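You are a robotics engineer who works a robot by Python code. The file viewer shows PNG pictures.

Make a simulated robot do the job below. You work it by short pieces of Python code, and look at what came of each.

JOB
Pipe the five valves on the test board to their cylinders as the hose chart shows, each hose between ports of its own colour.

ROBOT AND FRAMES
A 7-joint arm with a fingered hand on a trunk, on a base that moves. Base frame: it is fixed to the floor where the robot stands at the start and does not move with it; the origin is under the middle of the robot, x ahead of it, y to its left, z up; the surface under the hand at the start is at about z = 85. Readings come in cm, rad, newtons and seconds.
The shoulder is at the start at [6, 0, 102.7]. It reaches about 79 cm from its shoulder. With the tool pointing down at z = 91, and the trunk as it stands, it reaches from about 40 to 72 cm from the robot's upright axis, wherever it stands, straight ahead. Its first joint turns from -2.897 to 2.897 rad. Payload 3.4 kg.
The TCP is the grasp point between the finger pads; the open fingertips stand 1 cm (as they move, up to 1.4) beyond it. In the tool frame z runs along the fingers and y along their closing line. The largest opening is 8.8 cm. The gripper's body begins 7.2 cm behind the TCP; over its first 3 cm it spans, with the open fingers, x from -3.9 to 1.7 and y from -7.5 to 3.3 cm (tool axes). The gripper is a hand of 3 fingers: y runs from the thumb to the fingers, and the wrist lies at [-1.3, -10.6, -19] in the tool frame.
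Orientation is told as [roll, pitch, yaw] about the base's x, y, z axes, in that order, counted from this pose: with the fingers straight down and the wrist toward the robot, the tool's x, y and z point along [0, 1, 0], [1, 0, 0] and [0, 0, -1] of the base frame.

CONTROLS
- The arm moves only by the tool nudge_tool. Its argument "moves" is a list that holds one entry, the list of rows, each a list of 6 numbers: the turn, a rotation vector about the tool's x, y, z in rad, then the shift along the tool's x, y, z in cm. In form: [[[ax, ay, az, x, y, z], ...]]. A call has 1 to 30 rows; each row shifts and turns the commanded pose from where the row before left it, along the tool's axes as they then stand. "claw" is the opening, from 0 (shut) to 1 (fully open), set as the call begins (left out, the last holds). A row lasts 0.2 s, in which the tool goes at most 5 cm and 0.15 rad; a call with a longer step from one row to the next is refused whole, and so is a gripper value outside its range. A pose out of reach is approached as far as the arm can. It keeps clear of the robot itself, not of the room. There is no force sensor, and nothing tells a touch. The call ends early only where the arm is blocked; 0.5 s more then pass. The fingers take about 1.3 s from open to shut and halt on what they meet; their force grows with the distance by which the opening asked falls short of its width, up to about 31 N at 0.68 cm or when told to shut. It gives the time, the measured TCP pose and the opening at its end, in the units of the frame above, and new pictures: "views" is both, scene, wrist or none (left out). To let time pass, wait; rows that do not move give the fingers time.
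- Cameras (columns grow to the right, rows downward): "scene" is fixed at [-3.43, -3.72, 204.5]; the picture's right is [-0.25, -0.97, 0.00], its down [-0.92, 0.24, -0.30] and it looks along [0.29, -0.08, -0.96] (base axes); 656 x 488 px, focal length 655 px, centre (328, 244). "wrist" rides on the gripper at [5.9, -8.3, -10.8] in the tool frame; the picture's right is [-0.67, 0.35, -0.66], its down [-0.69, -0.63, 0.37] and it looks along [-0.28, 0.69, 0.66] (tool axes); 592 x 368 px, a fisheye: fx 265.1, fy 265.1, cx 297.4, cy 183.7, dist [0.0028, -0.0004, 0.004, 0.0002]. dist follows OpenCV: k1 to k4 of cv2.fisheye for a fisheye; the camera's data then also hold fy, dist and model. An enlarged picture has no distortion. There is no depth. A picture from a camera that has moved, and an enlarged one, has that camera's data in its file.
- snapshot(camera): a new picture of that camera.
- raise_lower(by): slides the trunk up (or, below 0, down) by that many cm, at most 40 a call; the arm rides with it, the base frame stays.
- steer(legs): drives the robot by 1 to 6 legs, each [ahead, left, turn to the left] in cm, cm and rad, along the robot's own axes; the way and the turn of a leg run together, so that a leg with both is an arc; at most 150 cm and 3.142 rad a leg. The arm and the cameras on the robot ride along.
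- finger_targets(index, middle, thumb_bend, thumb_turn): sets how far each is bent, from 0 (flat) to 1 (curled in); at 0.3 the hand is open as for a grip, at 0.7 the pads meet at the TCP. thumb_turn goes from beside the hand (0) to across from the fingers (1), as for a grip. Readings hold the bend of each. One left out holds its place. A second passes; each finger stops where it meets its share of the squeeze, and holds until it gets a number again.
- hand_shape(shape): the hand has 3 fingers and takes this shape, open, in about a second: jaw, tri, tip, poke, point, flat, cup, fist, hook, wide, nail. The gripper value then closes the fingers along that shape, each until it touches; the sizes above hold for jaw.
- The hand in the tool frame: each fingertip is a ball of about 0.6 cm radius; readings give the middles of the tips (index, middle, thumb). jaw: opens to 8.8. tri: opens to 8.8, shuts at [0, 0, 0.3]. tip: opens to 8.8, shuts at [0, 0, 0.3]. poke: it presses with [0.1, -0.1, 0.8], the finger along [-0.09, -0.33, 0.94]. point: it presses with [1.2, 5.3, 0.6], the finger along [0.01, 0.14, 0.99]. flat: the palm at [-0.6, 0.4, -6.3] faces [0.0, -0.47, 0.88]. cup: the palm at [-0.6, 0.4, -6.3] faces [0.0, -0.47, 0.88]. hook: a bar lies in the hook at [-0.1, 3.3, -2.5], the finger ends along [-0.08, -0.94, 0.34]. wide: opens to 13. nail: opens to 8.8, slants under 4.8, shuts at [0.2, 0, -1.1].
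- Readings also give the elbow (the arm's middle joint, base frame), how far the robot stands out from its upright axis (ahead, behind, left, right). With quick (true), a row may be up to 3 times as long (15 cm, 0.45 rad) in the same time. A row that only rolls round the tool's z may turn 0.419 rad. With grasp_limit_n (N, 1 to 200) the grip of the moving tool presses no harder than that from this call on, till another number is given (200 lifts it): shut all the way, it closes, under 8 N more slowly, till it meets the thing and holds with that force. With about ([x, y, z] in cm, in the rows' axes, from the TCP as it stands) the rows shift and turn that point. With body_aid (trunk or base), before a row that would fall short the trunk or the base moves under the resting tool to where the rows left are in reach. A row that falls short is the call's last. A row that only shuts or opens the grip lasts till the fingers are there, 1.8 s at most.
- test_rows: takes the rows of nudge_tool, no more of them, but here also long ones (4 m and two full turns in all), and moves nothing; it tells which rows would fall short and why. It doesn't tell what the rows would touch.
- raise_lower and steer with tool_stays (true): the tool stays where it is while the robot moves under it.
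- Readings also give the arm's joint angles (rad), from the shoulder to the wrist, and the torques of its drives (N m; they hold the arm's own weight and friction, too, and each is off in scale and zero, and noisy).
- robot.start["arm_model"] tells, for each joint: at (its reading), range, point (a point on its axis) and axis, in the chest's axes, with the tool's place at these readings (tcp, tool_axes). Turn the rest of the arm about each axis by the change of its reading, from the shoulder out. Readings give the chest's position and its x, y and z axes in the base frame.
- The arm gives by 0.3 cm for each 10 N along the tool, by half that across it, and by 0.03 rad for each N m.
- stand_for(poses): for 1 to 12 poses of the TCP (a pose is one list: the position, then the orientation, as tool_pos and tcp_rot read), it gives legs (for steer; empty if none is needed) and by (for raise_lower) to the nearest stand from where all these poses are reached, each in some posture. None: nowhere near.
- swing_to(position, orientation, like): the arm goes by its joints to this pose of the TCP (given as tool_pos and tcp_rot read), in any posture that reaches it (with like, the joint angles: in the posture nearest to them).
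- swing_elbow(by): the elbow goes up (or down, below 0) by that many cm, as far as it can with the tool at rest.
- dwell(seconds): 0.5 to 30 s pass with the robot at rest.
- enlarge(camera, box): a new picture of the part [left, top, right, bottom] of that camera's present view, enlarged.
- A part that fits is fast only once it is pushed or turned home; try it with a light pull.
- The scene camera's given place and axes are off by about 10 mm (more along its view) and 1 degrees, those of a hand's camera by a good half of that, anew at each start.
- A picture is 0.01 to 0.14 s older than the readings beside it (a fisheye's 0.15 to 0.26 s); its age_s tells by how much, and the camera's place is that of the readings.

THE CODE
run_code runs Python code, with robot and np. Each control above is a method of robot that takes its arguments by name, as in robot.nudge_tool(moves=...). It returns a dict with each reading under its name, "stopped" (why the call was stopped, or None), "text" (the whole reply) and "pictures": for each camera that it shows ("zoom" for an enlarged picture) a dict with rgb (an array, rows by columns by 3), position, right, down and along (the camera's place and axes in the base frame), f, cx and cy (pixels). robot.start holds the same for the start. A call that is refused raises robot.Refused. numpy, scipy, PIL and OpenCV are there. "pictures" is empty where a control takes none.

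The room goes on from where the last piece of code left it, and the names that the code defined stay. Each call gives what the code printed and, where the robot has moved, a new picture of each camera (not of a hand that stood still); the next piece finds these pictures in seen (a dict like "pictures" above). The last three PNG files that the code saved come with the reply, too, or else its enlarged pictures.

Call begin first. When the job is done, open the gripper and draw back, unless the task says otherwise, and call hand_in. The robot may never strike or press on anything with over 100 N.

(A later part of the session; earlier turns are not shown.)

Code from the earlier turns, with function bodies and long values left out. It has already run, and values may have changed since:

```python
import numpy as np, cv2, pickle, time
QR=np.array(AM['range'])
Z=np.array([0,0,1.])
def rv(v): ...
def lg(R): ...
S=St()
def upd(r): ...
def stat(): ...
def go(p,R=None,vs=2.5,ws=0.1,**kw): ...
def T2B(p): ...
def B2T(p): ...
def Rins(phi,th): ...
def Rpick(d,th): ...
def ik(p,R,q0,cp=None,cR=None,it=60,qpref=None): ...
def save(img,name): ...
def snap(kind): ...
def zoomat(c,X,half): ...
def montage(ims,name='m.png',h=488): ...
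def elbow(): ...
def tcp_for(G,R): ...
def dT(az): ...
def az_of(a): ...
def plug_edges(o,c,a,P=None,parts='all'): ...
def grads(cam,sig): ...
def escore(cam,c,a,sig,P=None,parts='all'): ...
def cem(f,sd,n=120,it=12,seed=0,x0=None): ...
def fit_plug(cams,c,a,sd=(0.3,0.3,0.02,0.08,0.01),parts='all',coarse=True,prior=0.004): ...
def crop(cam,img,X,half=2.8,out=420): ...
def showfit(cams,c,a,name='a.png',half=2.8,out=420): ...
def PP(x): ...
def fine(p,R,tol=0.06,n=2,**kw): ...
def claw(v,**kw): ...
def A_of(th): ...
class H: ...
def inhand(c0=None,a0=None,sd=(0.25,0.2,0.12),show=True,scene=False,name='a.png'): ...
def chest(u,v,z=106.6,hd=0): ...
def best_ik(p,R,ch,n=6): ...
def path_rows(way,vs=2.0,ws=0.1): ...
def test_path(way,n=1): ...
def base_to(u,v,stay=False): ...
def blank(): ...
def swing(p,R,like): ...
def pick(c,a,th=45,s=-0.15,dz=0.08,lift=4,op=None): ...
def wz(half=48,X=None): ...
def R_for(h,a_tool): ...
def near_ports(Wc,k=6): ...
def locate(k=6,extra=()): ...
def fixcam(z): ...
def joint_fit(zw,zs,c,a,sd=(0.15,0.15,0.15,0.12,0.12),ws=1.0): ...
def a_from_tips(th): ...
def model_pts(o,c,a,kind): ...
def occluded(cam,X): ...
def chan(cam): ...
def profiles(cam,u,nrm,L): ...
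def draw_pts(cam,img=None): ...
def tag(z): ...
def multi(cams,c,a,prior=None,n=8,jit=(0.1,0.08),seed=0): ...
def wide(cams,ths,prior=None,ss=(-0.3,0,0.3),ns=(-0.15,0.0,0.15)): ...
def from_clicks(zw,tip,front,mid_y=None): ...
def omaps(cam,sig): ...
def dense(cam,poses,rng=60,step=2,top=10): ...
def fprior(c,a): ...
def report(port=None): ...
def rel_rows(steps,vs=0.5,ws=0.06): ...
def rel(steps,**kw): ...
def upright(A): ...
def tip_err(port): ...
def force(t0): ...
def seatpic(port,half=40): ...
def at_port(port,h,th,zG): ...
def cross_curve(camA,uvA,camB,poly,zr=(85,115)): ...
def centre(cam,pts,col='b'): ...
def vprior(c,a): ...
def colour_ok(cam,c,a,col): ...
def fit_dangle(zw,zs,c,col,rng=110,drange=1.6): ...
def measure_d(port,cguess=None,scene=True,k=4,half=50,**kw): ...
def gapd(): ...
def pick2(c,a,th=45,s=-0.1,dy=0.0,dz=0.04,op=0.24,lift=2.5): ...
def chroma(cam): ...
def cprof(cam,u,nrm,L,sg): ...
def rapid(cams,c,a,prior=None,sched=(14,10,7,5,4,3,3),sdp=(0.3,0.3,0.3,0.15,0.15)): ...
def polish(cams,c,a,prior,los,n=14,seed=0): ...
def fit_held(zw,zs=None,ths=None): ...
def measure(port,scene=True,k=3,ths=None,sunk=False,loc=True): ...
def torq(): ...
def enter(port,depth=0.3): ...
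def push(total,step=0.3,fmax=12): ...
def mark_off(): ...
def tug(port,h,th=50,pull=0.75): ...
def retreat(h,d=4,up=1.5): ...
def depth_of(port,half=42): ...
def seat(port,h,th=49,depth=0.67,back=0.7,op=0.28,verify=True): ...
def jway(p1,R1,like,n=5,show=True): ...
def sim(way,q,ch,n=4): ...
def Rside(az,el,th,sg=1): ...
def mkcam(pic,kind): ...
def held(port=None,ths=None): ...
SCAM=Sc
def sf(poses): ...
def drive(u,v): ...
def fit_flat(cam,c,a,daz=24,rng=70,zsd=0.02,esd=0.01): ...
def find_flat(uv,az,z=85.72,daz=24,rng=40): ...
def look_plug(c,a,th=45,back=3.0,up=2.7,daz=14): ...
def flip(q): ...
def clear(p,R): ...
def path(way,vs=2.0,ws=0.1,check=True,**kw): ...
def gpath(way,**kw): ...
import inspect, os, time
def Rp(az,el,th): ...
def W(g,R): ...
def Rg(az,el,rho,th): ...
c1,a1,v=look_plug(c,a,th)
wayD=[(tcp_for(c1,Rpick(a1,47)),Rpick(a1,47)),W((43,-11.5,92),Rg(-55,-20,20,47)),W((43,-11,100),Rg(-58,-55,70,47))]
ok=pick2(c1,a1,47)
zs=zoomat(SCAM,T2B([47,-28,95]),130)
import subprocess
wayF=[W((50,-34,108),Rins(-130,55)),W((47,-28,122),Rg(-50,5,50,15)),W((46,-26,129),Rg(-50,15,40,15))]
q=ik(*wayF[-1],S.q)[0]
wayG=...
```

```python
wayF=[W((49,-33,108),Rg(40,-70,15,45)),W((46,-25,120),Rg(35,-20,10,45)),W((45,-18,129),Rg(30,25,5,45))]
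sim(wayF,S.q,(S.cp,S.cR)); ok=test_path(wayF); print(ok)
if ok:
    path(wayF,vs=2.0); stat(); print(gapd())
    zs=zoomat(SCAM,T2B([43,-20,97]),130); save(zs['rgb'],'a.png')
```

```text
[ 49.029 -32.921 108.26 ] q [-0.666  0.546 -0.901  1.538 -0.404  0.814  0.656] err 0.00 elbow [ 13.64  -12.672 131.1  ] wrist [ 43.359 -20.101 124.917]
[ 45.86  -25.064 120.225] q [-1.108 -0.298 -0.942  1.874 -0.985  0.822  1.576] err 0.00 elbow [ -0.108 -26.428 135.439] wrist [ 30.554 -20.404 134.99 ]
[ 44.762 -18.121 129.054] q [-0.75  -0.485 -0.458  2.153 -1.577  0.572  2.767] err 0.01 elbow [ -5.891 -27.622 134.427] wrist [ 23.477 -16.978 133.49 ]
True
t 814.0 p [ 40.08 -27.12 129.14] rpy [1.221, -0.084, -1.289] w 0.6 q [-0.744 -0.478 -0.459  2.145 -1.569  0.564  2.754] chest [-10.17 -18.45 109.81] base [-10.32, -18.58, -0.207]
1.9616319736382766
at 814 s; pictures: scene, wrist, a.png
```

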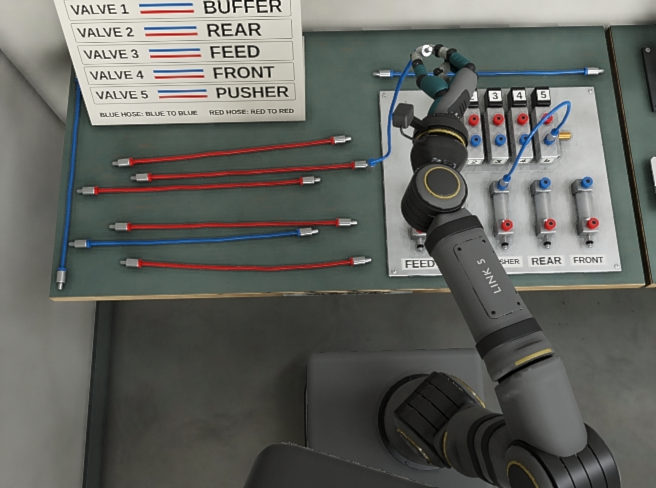

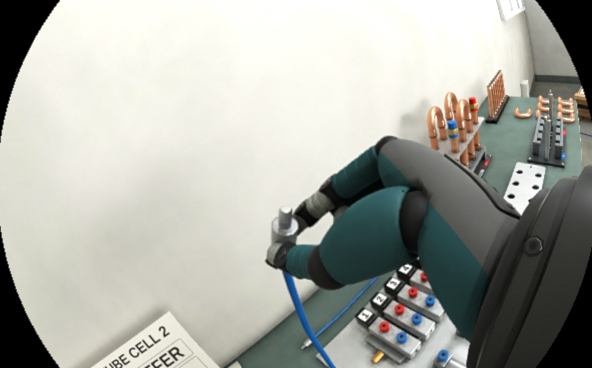

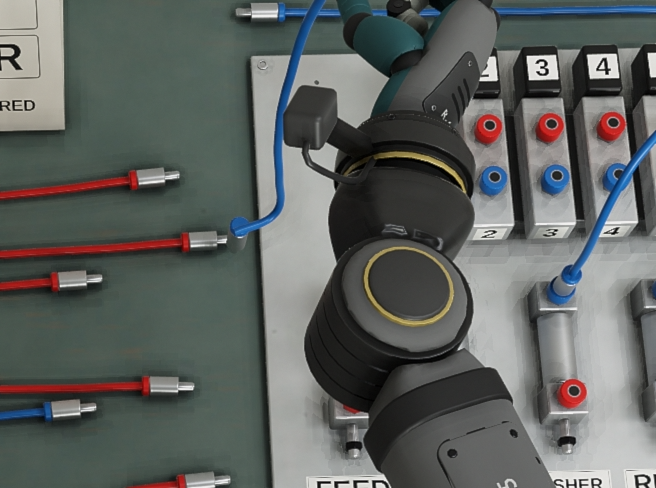

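```python
gpath([((47,-14,131),Rg(30,25,5,45))],vs=1.5)
drive(-14,8); print(B2T(S.p),gapd())
wayG=[W((41,29,129),Rg(20,25,5,45))]
sim(wayG,S.q,(S.cp,S.cR)); path(wayG,vs=1.2); stat(); print(gapd())
zs=zoomat(SCAM,T2B([42,25,92]),130); save(zs['rgb'],'a.png')
```

```text
[ 39.055  14.076 130.9  ] 1.8177183500201561
[ 40.744  28.922 129.054] q [-0.909  0.131 -0.18   1.61  -1.379  1.083  2.936] err 0.01 elbow [ -3.297  12.974 135.293] wrist [ 19.98   33.745 133.491]
t 825.6 p [ 45.79  19.93 129.07] rpy [1.224, -0.081, -1.464] w 0.44 q [-0.899  0.126 -0.171  1.614 -1.382  1.08   2.936] chest [-12.    10.79 109.89] base [-12.08, 11.28, -0.205]
1.8177183500201561
at 826 s; pictures: scene, wrist, a.png
```

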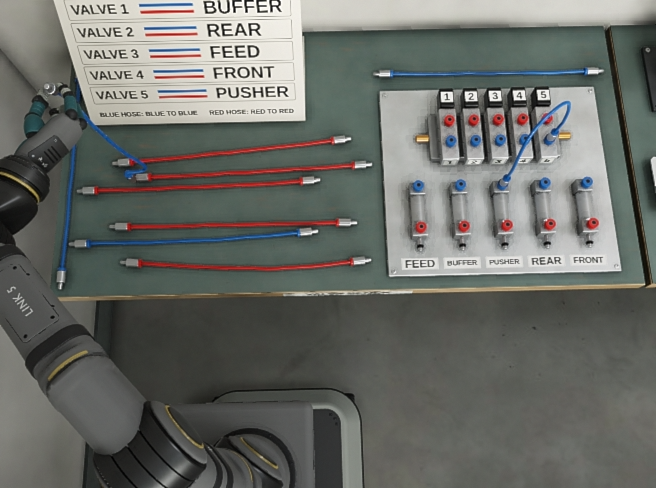

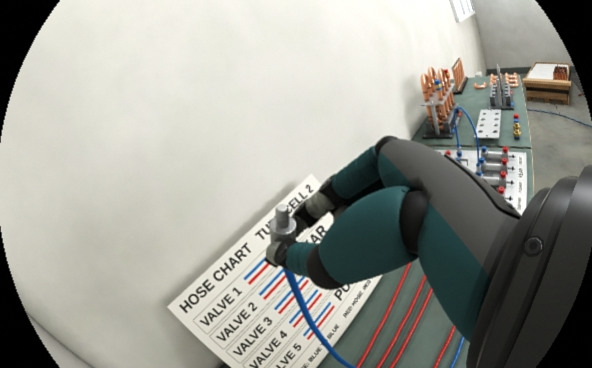

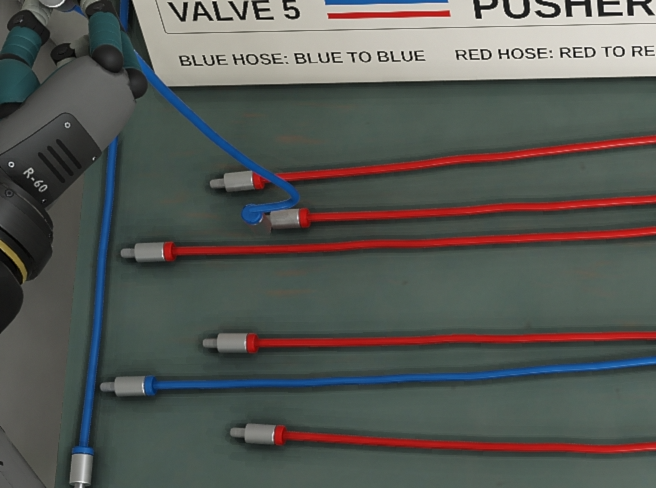

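```python
wayG=[W((36.7,28,128.5),Rg(15,20,5,45)),W((37.5,24,120),Rg(0,5,5,40)),W((39.5,12,109),Rg(-25,0,5,25)),W((41,-1,97),Rg(-45,0,0,10)),W((41,-9,89),Rg(-55,0,0,0))]
sim(wayG,S.q,(S.cp,S.cR)); ok=test_path(wayG); print(ok)
if ok:
    path(wayG,vs=1.5); stat(); print(gapd())
    zs=zoomat(SCAM,T2B([42,12,88]),150); save(zs['rgb'],'a.png')
```

```text
[ 36.444  27.946 128.577] q [-0.965  0.06  -0.145  1.658 -1.302  1.272  2.871] err 0.01 elbow [ -4.674  11.831 135.705] wrist [ 16.615  34.677 134.551]
[ 37.281  24.016 120.162] q [-0.922  0.281 -0.235  1.48  -0.98   1.457  2.676] err 0.00 elbow [ -0.96   15.877 134.003] wrist [ 23.045  35.753 131.726]
[ 39.372  12.082 109.227] q [-0.691  0.61  -0.437  1.267 -0.557  1.564  2.51 ] err 0.00 elbow [  6.485  18.046 129.476] wrist [ 36.127  26.826 124.916]
[40.939 -0.939 97.259] q [-0.297  0.975 -0.525  1.    -0.155  1.564  2.351] err 0.00 elbow [ 14.798  13.191 122.076] wrist [ 45.203   9.755 115.738]
[40.977 -8.967 89.27 ] q [ 0.106  1.486 -0.529  0.241  0.043  1.873  2.256] err 0.18 elbow [ 17.959   3.537 109.169] wrist [ 48.732  -1.822 108.277]
True
t 837.6 p [ 38.01 -17.08  89.22] rpy [-0.005, 0.001, -2.747] w 0.62 q [ 0.129  1.414 -0.236  0.353 -0.23   1.833  2.306] chest [-11.87  10.71 109.84] base [-12.08, 11.28, -0.205]
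1.8565020872598017
at 838 s; pictures: scene, wrist, a.png
```

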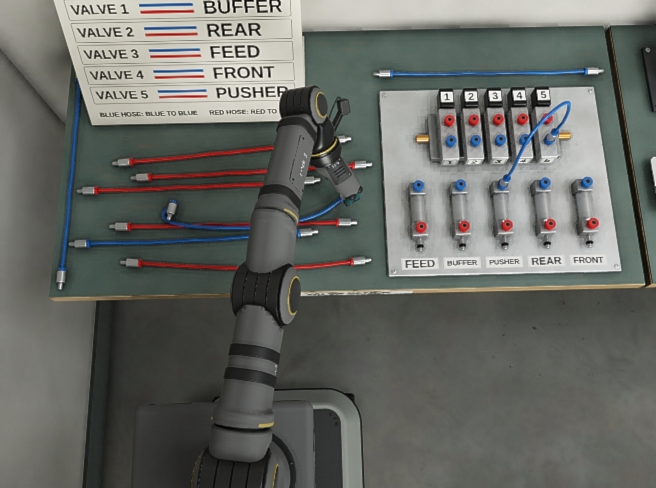

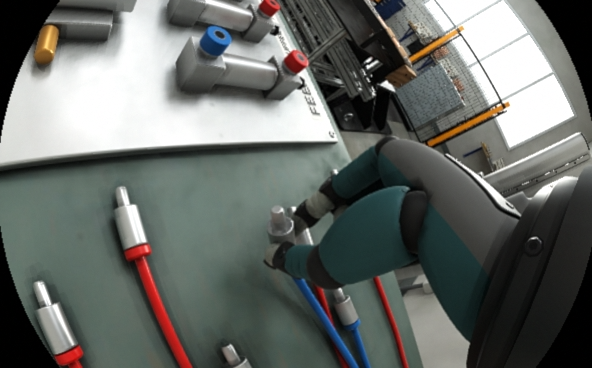

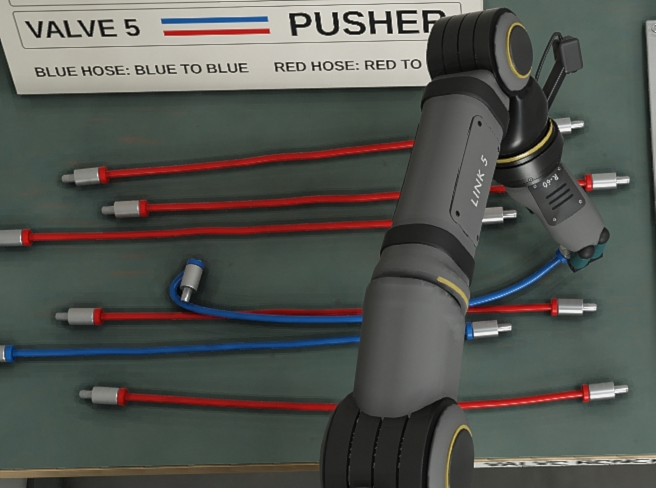

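```python
way=[W((41.5,-10,87.0),Rg(-72,0,0,12))]
ok=test_path(way)
if ok:
    path(way,vs=0.8,ws=0.07); claw(0.3); go(S.p+Z*5+dT(110)*2,S.R,vs=1.2); stat()
    Wc=snap('wrist'); z=zoomat(Wc,T2B([41.5,-10,85.7]),90); zs=zoomat(SCAM,T2B([42,10,86]),150); montage([z['rgb'],zs['rgb']],'b.png',520)
```

```text
TEST: would fall short: row 1, 2 (row 1: the arm is stretched; short by 0.7 cm and 0.087 rad; no clear posture reaches the last pose from here; it does with the base 10.0 cm ahead and 0.0 to the left; it does with the tool turned by [0.052, -0.506, 0.105] rad about the base axes; with body_aid the robot looks for a place from which the rows are in reach)
fingertips at the last pose, as now bent (base frame): [[37.7, -18.6, 86.9], [38.4, -16.6, 91.9], [39.7, -18.5, 86.9]]
at 838 s; pictures: scene, wrist
```

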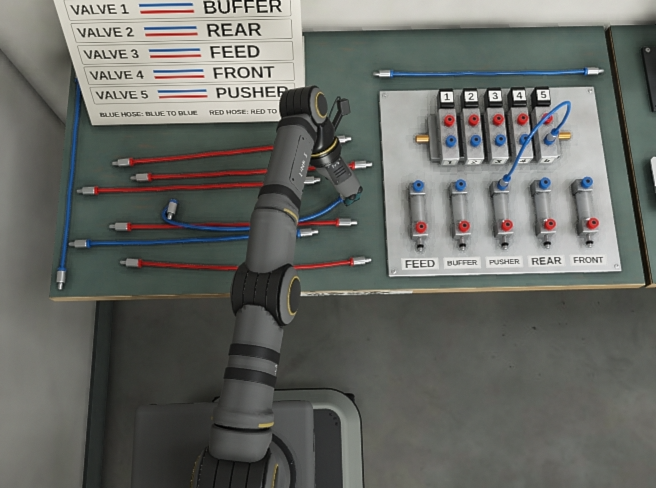

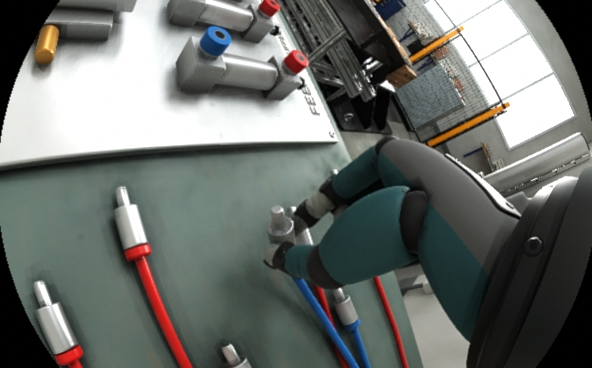

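```python
way=[W((41,-9.5,88.5),Rg(-62,0,-12,5)),W((41.5,-10,87.1),Rg(-74,0,-15,10))]
ok=test_path(way)
if ok:
    path(way,vs=0.8,ws=0.07); claw(0.28); go(S.p+Z*5+dT(130)*3,S.R,vs=1.2); stat()
    Wc=snap('wrist'); z=zoomat(Wc,T2B([41.5,-10,85.7]),90); zs=zoomat(SCAM,T2B([42,10,86]),150); montage([z['rgb'],zs['rgb']],'b.png',520)
```

```text
t 843.8 p [ 36.92 -15.68  92.3 ] rpy [0.181, 0.26, -3.064] w 2.29 q [ 0.038  0.929 -0.269  1.1   -0.105  1.405  2.737] chest [-11.88  10.72 109.84] base [-12.08, 11.28, -0.205]
at 844 s; pictures: scene, wrist, b.png
```

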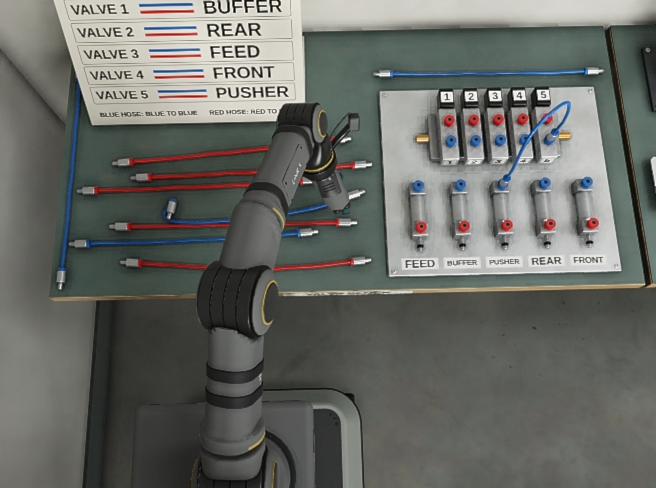

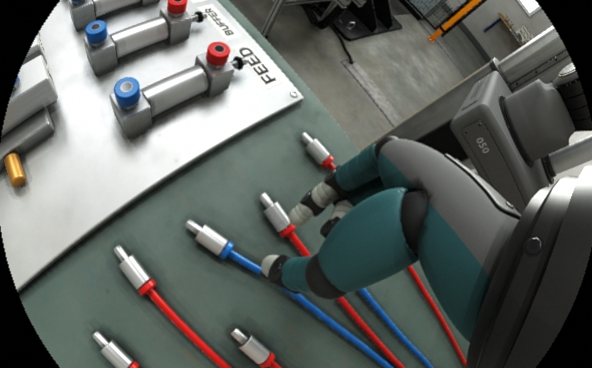

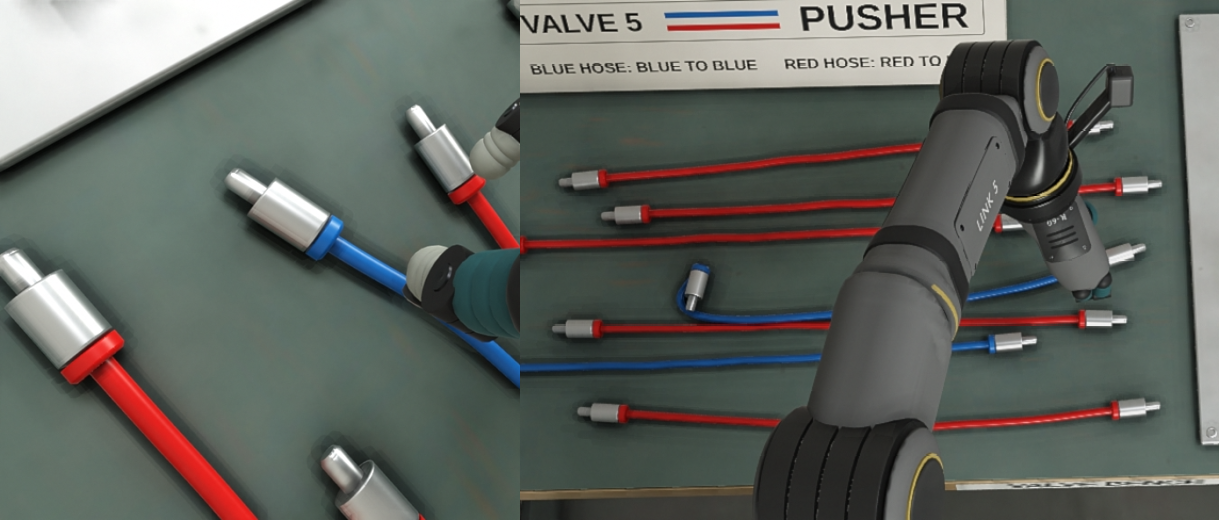

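```python
go(S.p+Z*8,S.R,vs=2)
def ft(**kw):
    r=upd(robot.finger_targets(**kw)); return r
def show(tag_): print(tag_, np.round(S.tips,2).tolist(), S.r['bend'], S.w)
upd(robot.hand_shape(shape='tri')); show('tri open')
claw(0.25); show('tri .25'); claw(0.12); show('tri .12')
upd(robot.hand_shape(shape='jaw')); show('jaw open')
claw(0.25); show('jaw .25'); claw(0.12); show('jaw .12')
ft(middle=0.0); show('mid 0')
ft(middle=0.15,thumb_turn=0.94); show('mid .15, turn .94')
ft(index=0.6,thumb_bend=0.6,thumb_turn=0.97); show('.6')
print(S.r['text'])
```

```text
tri open [[0.67, 4.86, 0.24], [-0.8, 4.42, 0.36], [0.03, -4.92, 0.09]] [0.3, 0.35, 0.36, 0.98] 7.9
tri .25 [[0.73, 1.12, 0.08], [-0.77, 1.04, -0.01], [0.09, -0.32, -0.26]] [0.69, 0.69, 0.84, 1.0] 1.93
tri .12 [[0.65, 0.93, 0.19], [-0.69, 0.98, 0.21], [0.02, -0.64, 0.07]] [0.7, 0.69, 0.65, 1.0] 1.11
jaw open [[0.54, 4.58, 0.25], [-0.9, 4.88, 0.3], [-0.08, -4.9, 0.18]] [0.33, 0.31, 0.35, 0.98] 8.09
jaw .25 [[0.54, 1.46, 0.33], [-0.93, 1.64, 0.33], [-0.07, -1.33, 0.22]] [0.63, 0.62, 0.62, 1.0] 1.9
jaw .12 [[0.48, 0.65, 0.21], [-0.85, 0.97, 0.2], [0.05, -0.48, -0.02]] [0.7, 0.67, 0.66, 1.0] 0.95
mid 0 [[0.52, 1.12, 0.28], [-0.86, 8.08, -0.99], [0.0, -1.37, 0.19]] [0.65, 0.07, 0.64, 1.0] 0.95
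mid .15, turn .94 [[0.52, 1.12, 0.28], [-0.96, 7.08, -0.29], [0.56, -1.34, 0.31]] [0.65, 0.15, 0.66, 0.97] 0.92
.6 [[0.4, 1.59, 0.26], [-0.96, 7.08, -0.29], [0.31, -1.84, 0.37]] [0.6, 0.15, 0.49, 0.98] 1.96
time_s: 856.2
tool_pos: [37.03, -15.73, 100.31]
tcp_rot: [0.179, 0.258, -3.064]
width: 1.96
shape: fingers
bend: [0.6, 0.15, 0.49, 0.98]
fingertips: [[0.4, 1.59, 0.26], [-0.96, 7.08, -0.29], [0.31, -1.84, 0.37]]
joint angles: [0.035, 0.831, -0.291, 1.007, -0.112, 1.59, 2.686]
joint torques: [0.34, -10.84, -1.07, -4.52, -0.35, 0.12, 0.01]
elbow: [14.69, 3.42, 125.11]
trunk travel left (down, up): [-57.2, 1.8]
robot x, y, heading: [-12.08, 11.28, -0.205]
stands out: [62.4, 27.3, 28.1, 27.0]
chest position: [-11.88, 10.72, 109.84]
chest axes: [[0.9784, -0.2066, -0.0001], [0.2066, 0.9784, -0.0004], [0.0002, 0.0004, 1.0]]
at 856 s; pictures: scene, wrist
```

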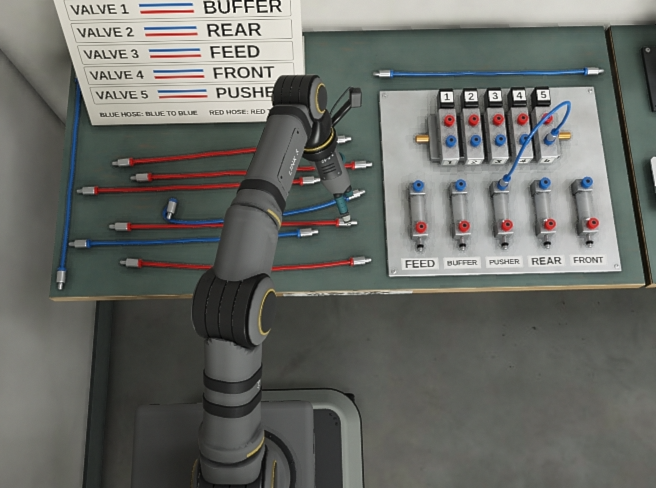

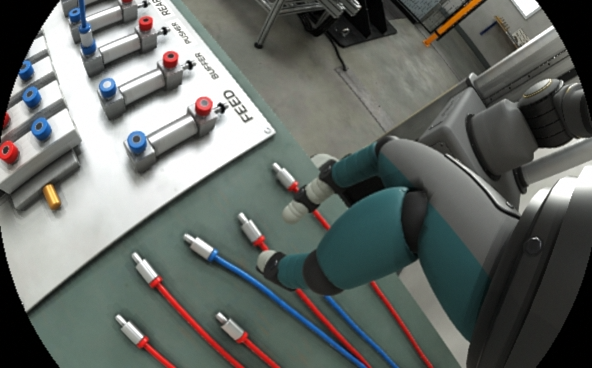

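```python
ft(index=0.6,thumb_bend=0.6,thumb_turn=0.95,middle=0.0); show('a'); 
ft(middle=0.0); show('b')
ft(index=0.64,thumb_bend=0.64); show('c')
ft(index=0.58,thumb_bend=0.58); show('d')
ft(index=0.6,thumb_bend=0.6); show('e')
c,a,zs,v=find_flat((41.8,-10.8),-70); save(H.find,'a.png')
sim([W((41,-8,88.5),Rg(-70,0,0,42)),W((41.8,-10.8,85.7),Rg(-70,0,0,42))],S.q,(S.cp,S.cR))
```

```text
a [[0.4, 1.59, 0.26], [-0.85, 8.86, -1.64], [0.47, -1.92, 0.34]] [0.6, 0.0, 0.49, 0.97] 1.97
b [[0.4, 1.59, 0.26], [-0.83, 8.9, -1.79], [0.46, -1.8, 0.23]] [0.6, 0.0, 0.51, 0.97] 1.93
c [[0.53, 1.24, 0.3], [-0.83, 8.9, -1.79], [0.55, -1.36, 0.31]] [0.64, 0.0, 0.47, 0.97] 1.19
d [[0.5, 1.93, 0.33], [-0.83, 8.9, -1.79], [0.48, -2.1, 0.33]] [0.57, 0.0, 0.58, 0.97] 2.69
e [[0.49, 1.7, 0.38], [-0.83, 8.9, -1.79], [0.47, -1.89, 0.27]] [0.59, 0.0, 0.56, 0.97] 2.08
plug [ 42.032 -10.5    85.72 ] az -71.5 score 0.40
[40.928 -7.802 88.674] q [-0.36   1.379 -0.813  0.887 -0.024  1.472  2.998] err 0.01 elbow [ 17.449  14.82  112.503] wrist [ 46.203   8.638 101.946]
[ 41.728 -10.602  85.874] q [-0.296  1.553 -0.998  0.724  0.186  1.483  2.927] err 0.01 elbow [ 18.002  12.829 108.458] wrist [46.999  5.837 99.145]
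at 861 s; pictures: scene, wrist, a.png
```

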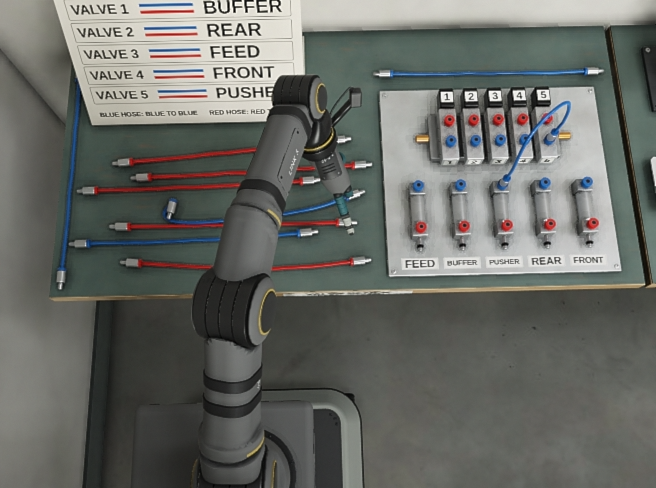

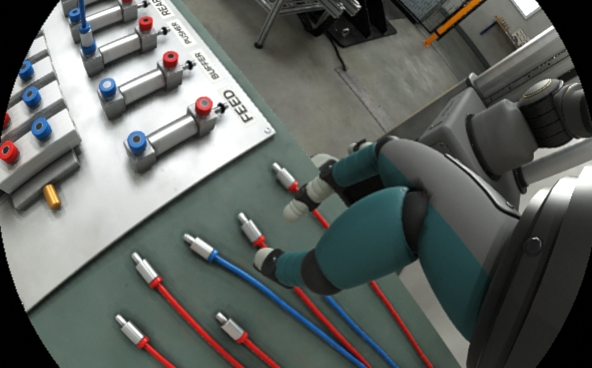

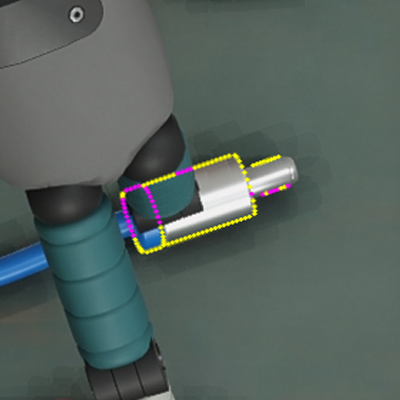

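```python
GP_TIP=np.array([0.04,0,0.27]); GP_JAW=np.array([0.5,-0.05,0.29]); GP=GP_JAW.copy()
def lim(n): return upd(robot.nudge_tool(moves=[[[0]*6]],grasp_limit_n=n))
th=42; H.col='b'
c1,a1,v=look_plug(c,a,th); save(H.look,'a.png'); stat()
R=Rpick(a1,th); up_=R@np.array([np.sin(np.radians(th)),0,-np.cos(np.radians(th))]); G=c1+0.1*a1+up_*0.04
if v>0.55:
    go(tcp_for(G+up_*1.6-0.6*a1,R),R,vs=1.0); go(tcp_for(G,R),R,vs=0.5); e=S.p-tcp_for(G,R); print(B2T(e)); show('at')
    if np.linalg.norm(e)>0.17: go(tcp_for(G,R),R,vs=0.5); print(B2T(S.p-tcp_for(G,R)))
    lim(6); ft(index=0.72,thumb_bend=0.72); show('closed')
    go(S.p+Z*2.5,R,vs=0.6); show('lifted')
    H.c=GP-0.1*A_of(th); H.a=A_of(th); held(); save(H.img,'b.png')
```

```text
wrist fit [ 41.992 -10.583  85.727] az -72.6 score 0.71 shift [-0.04  -0.083  0.007]
t 863.1 p [ 38.56 -15.25  88.35] rpy [0.736, 0.0, -3.032] w 2.08 q [-0.344  1.424 -0.826  0.81   0.014  1.529  3.019] chest [-11.84  10.8  110.09] base [-12.08, 11.28, -0.205]
[-0.008 -0.098 -0.018]
at [[0.49, 1.7, 0.38], [-0.83, 8.9, -1.79], [0.47, -1.89, 0.27]] [0.59, 0.0, 0.54, 0.97] 2.08
closed [[0.62, 1.39, 0.4], [-0.83, 8.9, -1.79], [0.49, -1.02, 0.22]] [0.62, 0.0, 0.47, 0.98] 0.89
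lifted [[0.62, 1.39, 0.4], [-0.83, 8.9, -1.79], [0.56, -1.09, 0.17]] [0.62, 0.0, 0.47, 0.98] 0.89
t868 score 0.83/0.00 th 35.3 ay 0.01 c [0.342 0.227 0.008] dtip 0.00 axis [ 0.29  -0.949  0.124]
at 868 s; pictures: scene, wrist, a.png, b.png
```

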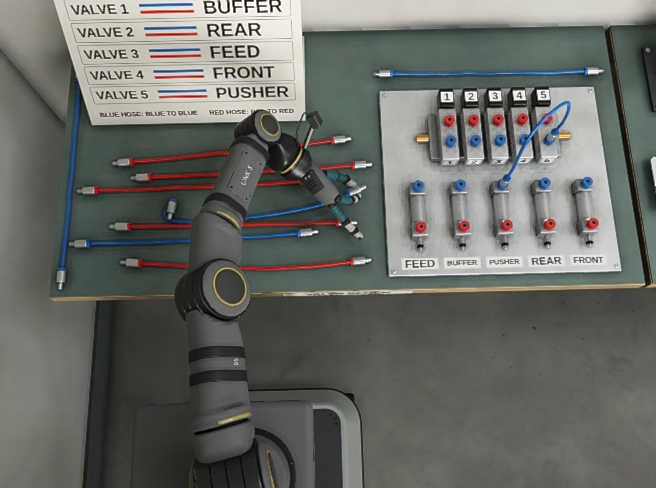

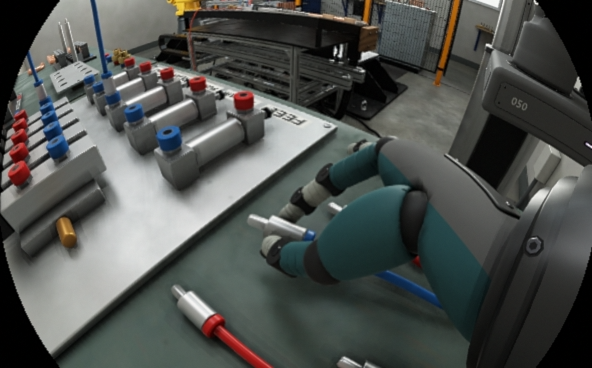

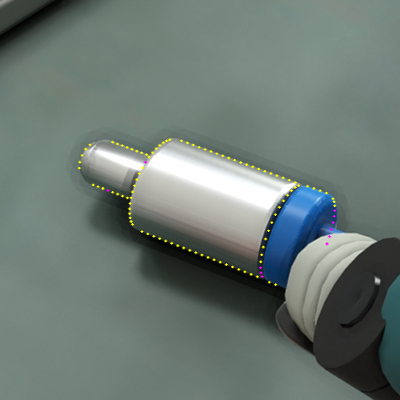

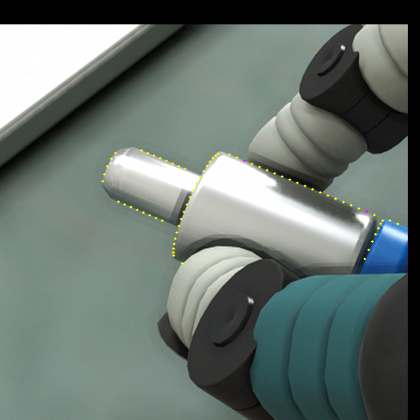

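```python
go(S.p+Z*1.5,R,vs=0.8)
ft(middle=0.6); show('m .6'); ft(middle=0.67); show('m .67'); held(); im1=H.img
lim(200); show('lim'); ft(index=0.72,thumb_bend=0.72); show('tight'); held(); 
zs=zoomat(SCAM,H.C,55); montage([im1,H.img,crop(zs,zs['rgb'],H.C,4,420)],'b.png',420)
```

```text
m .6 [[0.62, 1.39, 0.4], [-1.08, 7.53, -0.44], [0.56, -1.09, 0.17]] [0.62, 0.12, 0.5, 0.98] 0.89
m .67 [[0.63, 1.24, 0.36], [-1.12, 5.78, 0.3], [0.53, -1.05, 0.22]] [0.63, 0.24, 0.66, 0.98] 0.89
t872 score 0.82/0.00 th 26.4 ay 0.01 c [0.288 0.186 0.105] dtip -0.00 axis [ 0.272 -0.924  0.27 ]
lim [[0.66, 1.09, 0.45], [-0.97, 1.81, 0.49], [0.86, -0.87, 0.08]] [0.64, 0.57, 0.62, 0.96] 0.57
tight [[0.5, 0.41, 0.25], [-0.96, 0.96, 0.3], [0.57, -0.73, 0.18]] [0.71, 0.67, 0.68, 0.99] 0.01
t874 score 0.39/0.00 th 58.9 ay 0.01 c [-0.216 -0.155 -0.295] dtip 0.00 axis [ 0.269 -0.919 -0.289]
at 874 s; pictures: scene, wrist, b.png
```

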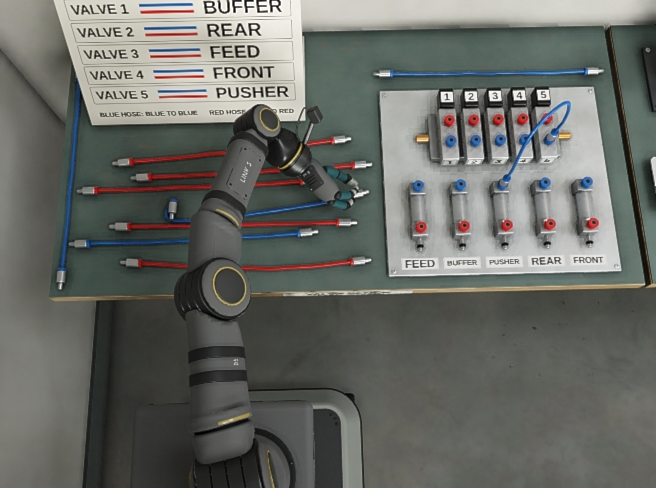

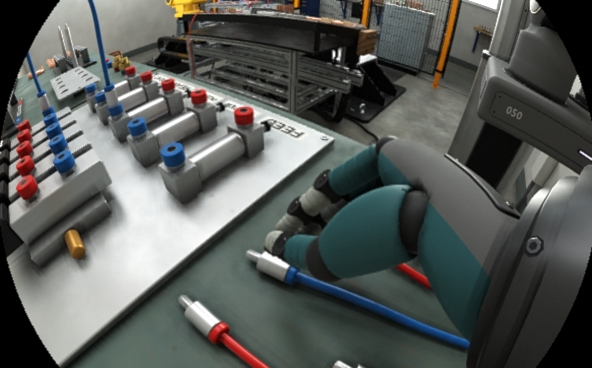

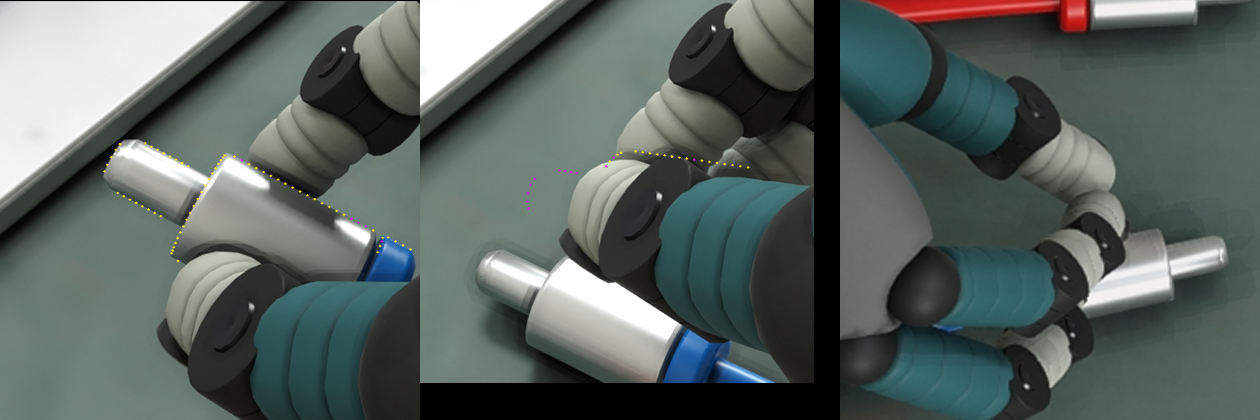

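```python
GP=GP_TIP.copy()
go(S.p+Z*6,S.R,vs=2); upd(robot.hand_shape(shape='tip')); claw(0.26,grasp_limit_n=200); show('tip')
path([W((36,-12,112),Rg(-60,0,0,42))],vs=2.5)
drive(-20,-8); print(B2T(S.p)); stat()
ch=chest(-6,-20,110)
wayH=[W((42,-10.6,85.7),Rg(-72,0,0,48)),W((43,-12,91),Rg(-70,-15,40,48)),W((46,-18,99),Rg(-65,-45,100,48)),W((50,-30,100),Rg(-60,-70,110,48)),W((51,-40,97),Rins(-135,44)),W((50.1,-42.5,95),Rins(-135,48))]
for q0 in ([0.2,1.2,0.3,1.0,2.5,-1.5,0.0],[-0.4,1.2,0.3,1.0,1.8,-1.5,0.0]):
    q=ik(wayH[0][0],wayH[0][1],q0,ch[0],ch[1],qpref=np.array(q0))[0]; print(q); sim(wayH,q,ch)
```

```text
tip [[0.03, 1.74, 0.36], [-0.79, -0.38, -4.07], [0.07, -1.78, 0.3]] [0.6, 0.93, 0.6, 1.0] 2.13
[ 29.707 -27.888 112.11 ]
t 881.7 p [ 23.31 -33.42 112.11] rpy [0.729, -0.001, -2.83] w 2.28 q [-0.625  0.773 -1.101  1.361 -0.267  1.37   2.601] chest [-21.1   -3.68 110.33] base [-21.12, -3.53, -0.202]
[-0.422  1.419  0.258  0.713  2.413 -1.953  0.637]
[ 41.93  -10.384  85.851] q [-0.387  1.431  0.354  0.711  2.329 -1.975  0.66 ] err 0.01 elbow [ 23.916  -9.059 110.456] wrist [47.369  7.11  97.611]
[ 43.026 -11.789  91.171] q [-0.503  1.568  0.075  0.343  2.257 -2.007 -0.35 ] err 15.08 elbow [ 22.758  -7.258 106.682] wrist [49.14   7.896 99.555]
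[ 46.059 -17.775  99.142] q [-0.713  1.238 -0.455  1.022  2.175 -1.811 -1.583] err 14.39 elbow [ 20.432  -4.439 115.626] wrist [ 46.693   3.915 100.896]
[ 50.06  -29.82  100.196] q [-0.452  0.853 -0.365  1.393  2.052 -1.236 -1.861] err 0.00 elbow [ 20.143 -11.658 124.734] wrist [ 47.373 -10.304 109.465]
[ 51.118 -39.882  97.216] q [-0.004  0.968 -0.123  1.066  2.18  -1.215 -2.291] err 0.00 elbow [ 23.449 -20.368 121.982] wrist [ 52.665 -23.359 111.31 ]
[ 50.207 -42.393  95.227] q [ 0.143  0.925  0.026  1.176  2.055 -1.136 -2.194] err 0.00 elbow [ 22.714 -23.221 122.941] wrist [ 51.037 -26.587 110.177]
[-0.368  1.438  0.404  0.712  2.286 -1.987  0.672]
[ 41.93  -10.384  85.851] q [-0.362  1.441  0.422  0.711  2.269 -1.992  0.676] err 0.01 elbow [ 24.096  -9.454 110.28 ] wrist [47.369  7.11  97.611]
[ 43.026 -11.789  91.171] q [-0.502  1.569  0.083  0.341  2.248 -2.007 -0.351] err 15.16 elbow [ 22.756  -7.261 106.654] wrist [49.139  7.912 99.572]
[ 46.059 -17.775  99.142] q [-0.712  1.238 -0.455  1.022  2.175 -1.812 -1.583] err 14.46 elbow [ 20.436  -4.445 115.629] wrist [ 46.693   3.915 100.896]
[ 50.06  -29.82  100.196] q [-0.452  0.853 -0.364  1.393  2.051 -1.237 -1.861] err 0.00 elbow [ 20.144 -11.664 124.736] wrist [ 47.373 -10.304 109.465]
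[ 51.118 -39.882  97.216] q [-0.004  0.968 -0.122  1.066  2.179 -1.215 -2.291] err 0.00 elbow [ 23.448 -20.372 121.983] wrist [ 52.665 -23.359 111.31 ]
[ 50.207 -42.393  95.227] q [ 0.143  0.925  0.026  1.176  2.054 -1.136 -2.194] err 0.00 elbow [ 22.714 -23.223 122.941] wrist [ 51.037 -26.587 110.177]
at 882 s; pictures: scene, wrist
```

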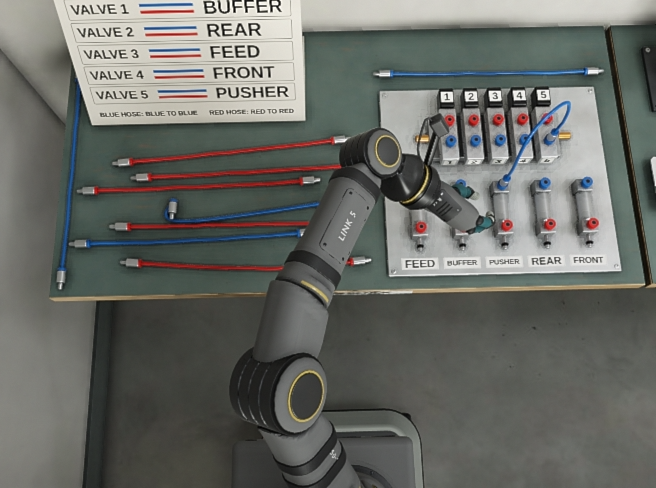

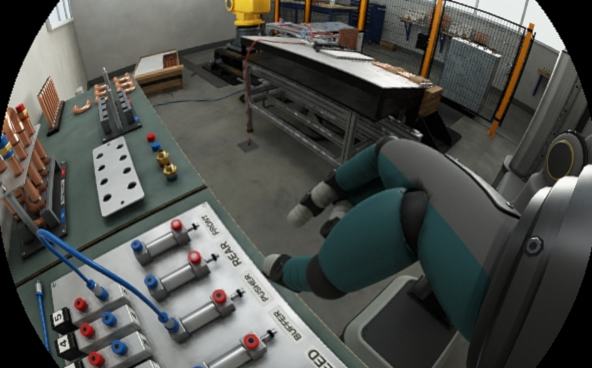

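```python
open('lib34.py','w').write('''
def Rg(az,el,rho,th):
    """plug axis toward (az,el); rho=0 hand above, +90 = Rside(sg=-1), -90 = Rside(sg=+1)"""
    a=dT(az)*np.cos(np.radians(el))+Z*np.sin(np.radians(el)); up=-dT(az)*np.sin(np.radians(el))+Z*np.cos(np.radians(el))
    n=-up*np.cos(np.radians(rho))+dT(az-90)*np.sin(np.radians(rho)); c,s=np.cos(np.radians(th)),np.sin(np.radians(th))
    x=c*a-s*n; z=s*a+c*n; return np.array([x,np.cross(z,x),z]).T
def W(g,R): return (tcp_for(T2B(g),R),R)
def quiet(way,q,ch,n=3):
    """worst error, least joint margin, least elbow height along a way"""
    p,R=way[0]; q,e,a,P=ik(p,R,q,ch[0],ch[1]); q0=q.copy(); worst=e+20*a; mar=9; ez=200
    for p1,R1 in way[1:]:
        w=lg(R.T@R1)
        for t in np.linspace(0,1,n+1)[1:]:
            q,e,a,P=ik(p+(p1-p)*t,R@rv(w*t),q,ch[0],ch[1],it=18); worst=max(worst,e+20*a)
            mar=min(mar,np.minimum(q-QR[:,0],QR[:,1]-q).min()); ez=min(ez,P[3][2])
            if worst>3: return worst,mar,ez,q0,q
        p,R=p1,R1
    return worst,mar,ez,q0,q
def search(way,qs,us,vs,zs=(110,),top=6):
    out=[]
    for u in us:
        for v in vs:
            for z in zs:
                for k,q in enumerate(qs):
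                    r=quiet(way,np.array(q,float),chest(u,v,z))
                    if r[0]<0.3: out.append((r[1],u,v,z,k,r[2],r[3],r[4]))
    out.sort(key=lambda b:-b[0])
    for o in out[:top]: print('margin %.2f base (%d,%d,%d) posture %d elbow z %.0f'%o[:6],np.round(o[6],2),np.round(o[7],2))
    if not out: print('none')
    return out
''')
exec(open('lib34.py').read())
t_=time.time()
wayH=[W((42,-10.6,85.7),Rg(-72,0,0,48)),W((43,-13,91),Rg(-65,-20,35,48)),W((46,-20,99),Rg(-60,-55,90,48)),W((50,-30,100),Rg(-60,-75,105,48)),W((51,-40,97),Rins(-135,44)),W((50.1,-42.5,95),Rins(-135,48))]
out=search(wayH,[[-0.2,1.2,0.3,1.0,2.4,-1.5,0.3],[-0.6,1.4,-1.0,1.0,0.2,1.4,2.8],[0.3,1.2,0.8,1.0,1.8,-1.6,0.3]],(-6,-2,1),(-20,-14,-8,-2),top=10); print(time.time()-t_)
```

```text
margin 0.25 base (1,-2,110) posture 1 elbow z 111 [-1.08  1.47 -1.12  1.69  0.44  1.26  2.99] [ 0.07  1.02 -0.73  1.25 -0.41  0.58  0.47]
margin 0.25 base (-2,-2,110) posture 1 elbow z 110 [-0.99  1.51 -1.14  1.54  0.43  1.32  2.99] [ 0.13  1.11 -0.7   1.04 -0.35  0.69  0.42]
margin 0.24 base (1,-8,110) posture 1 elbow z 109 [-1.21  1.57 -1.21  1.6   0.57  1.44  3.  ] [-0.16  0.98 -0.84  1.43 -0.36  0.59  0.53]
margin 0.23 base (-6,-2,110) posture 1 elbow z 109 [-0.86  1.57 -1.18  1.3   0.44  1.42  3.  ] [ 0.24  1.31 -0.68  0.6  -0.25  0.9   0.34]
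margin 0.23 base (-2,-8,110) posture 1 elbow z 108 [-1.11  1.61 -1.24  1.44  0.57  1.5   3.  ] [-0.1   1.06 -0.82  1.24 -0.3   0.68  0.49]
margin 0.20 base (1,-2,110) posture 0 elbow z 122 [-0.1   0.94  0.14  1.69  2.33 -1.44  0.74] [ 0.62  0.89  0.18  1.25  1.81 -0.89 -2.3 ]
margin 0.20 base (1,-14,110) posture 1 elbow z 107 [-1.29  1.71 -1.34  1.46  0.73  1.67  3.  ] [-0.37  0.97 -0.94  1.55 -0.3   0.62  0.58]
margin 0.17 base (-6,-8,110) posture 1 elbow z 107 [-0.96  1.69 -1.32  1.19  0.62  1.61  3.  ] [-0.01  1.21 -0.81  0.92 -0.19  0.83  0.42]
margin 0.16 base (-2,-2,110) posture 0 elbow z 120 [-0.1   1.01  0.14  1.54  2.32 -1.49  0.67] [ 0.61  1.01  0.24  1.04  1.83 -0.96 -2.39]
margin 0.12 base (-2,-14,110) posture 1 elbow z 106 [-1.18  1.76 -1.4   1.29  0.76  1.73  3.  ] [-0.31  1.05 -0.92  1.37 -0.22  0.71  0.53]
2.3212177753448486
at 882 s; pictures: none, as the robot has not moved
```

```python
drive(-2,-3); stat()
c,a,zs,v=find_flat((42.2,-10.8),-72); th=48
path([W((41,-8,95),Rg(az_of(a),0,0,th))],vs=2.0)
c1,a1,v=look_plug(c,a,th); montage([H.find,H.look],'a.png',400); stat(); print(elbow())
```

```text
t 883.3 p [ 41.92 -32.39 112.34] rpy [0.729, 0.0, -2.831] w 2.28 q [-0.625  0.773 -1.101  1.361 -0.267  1.372  2.601] chest [ -2.54  -2.38 110.41] base [-2.81, -2.68, -0.205]
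plug [ 42.202 -11.233  85.72 ] az -77.9 score 0.56
wrist fit [ 42.113 -11.054  85.726] az -78.2 score 0.83 shift [-0.088  0.179  0.006]
t 888.3 p [ 39.06 -16.5   88.6 ] rpy [0.846, 0.002, 3.14] w 2.28 q [-1.037  1.546 -1.293  1.466  0.529  1.562  2.971] chest [ -2.49  -2.51 108.74] base [-2.83, -2.68, -0.205]
[ 20.05   17.833 108.27 ]
at 888 s; pictures: scene, wrist, a.png
```

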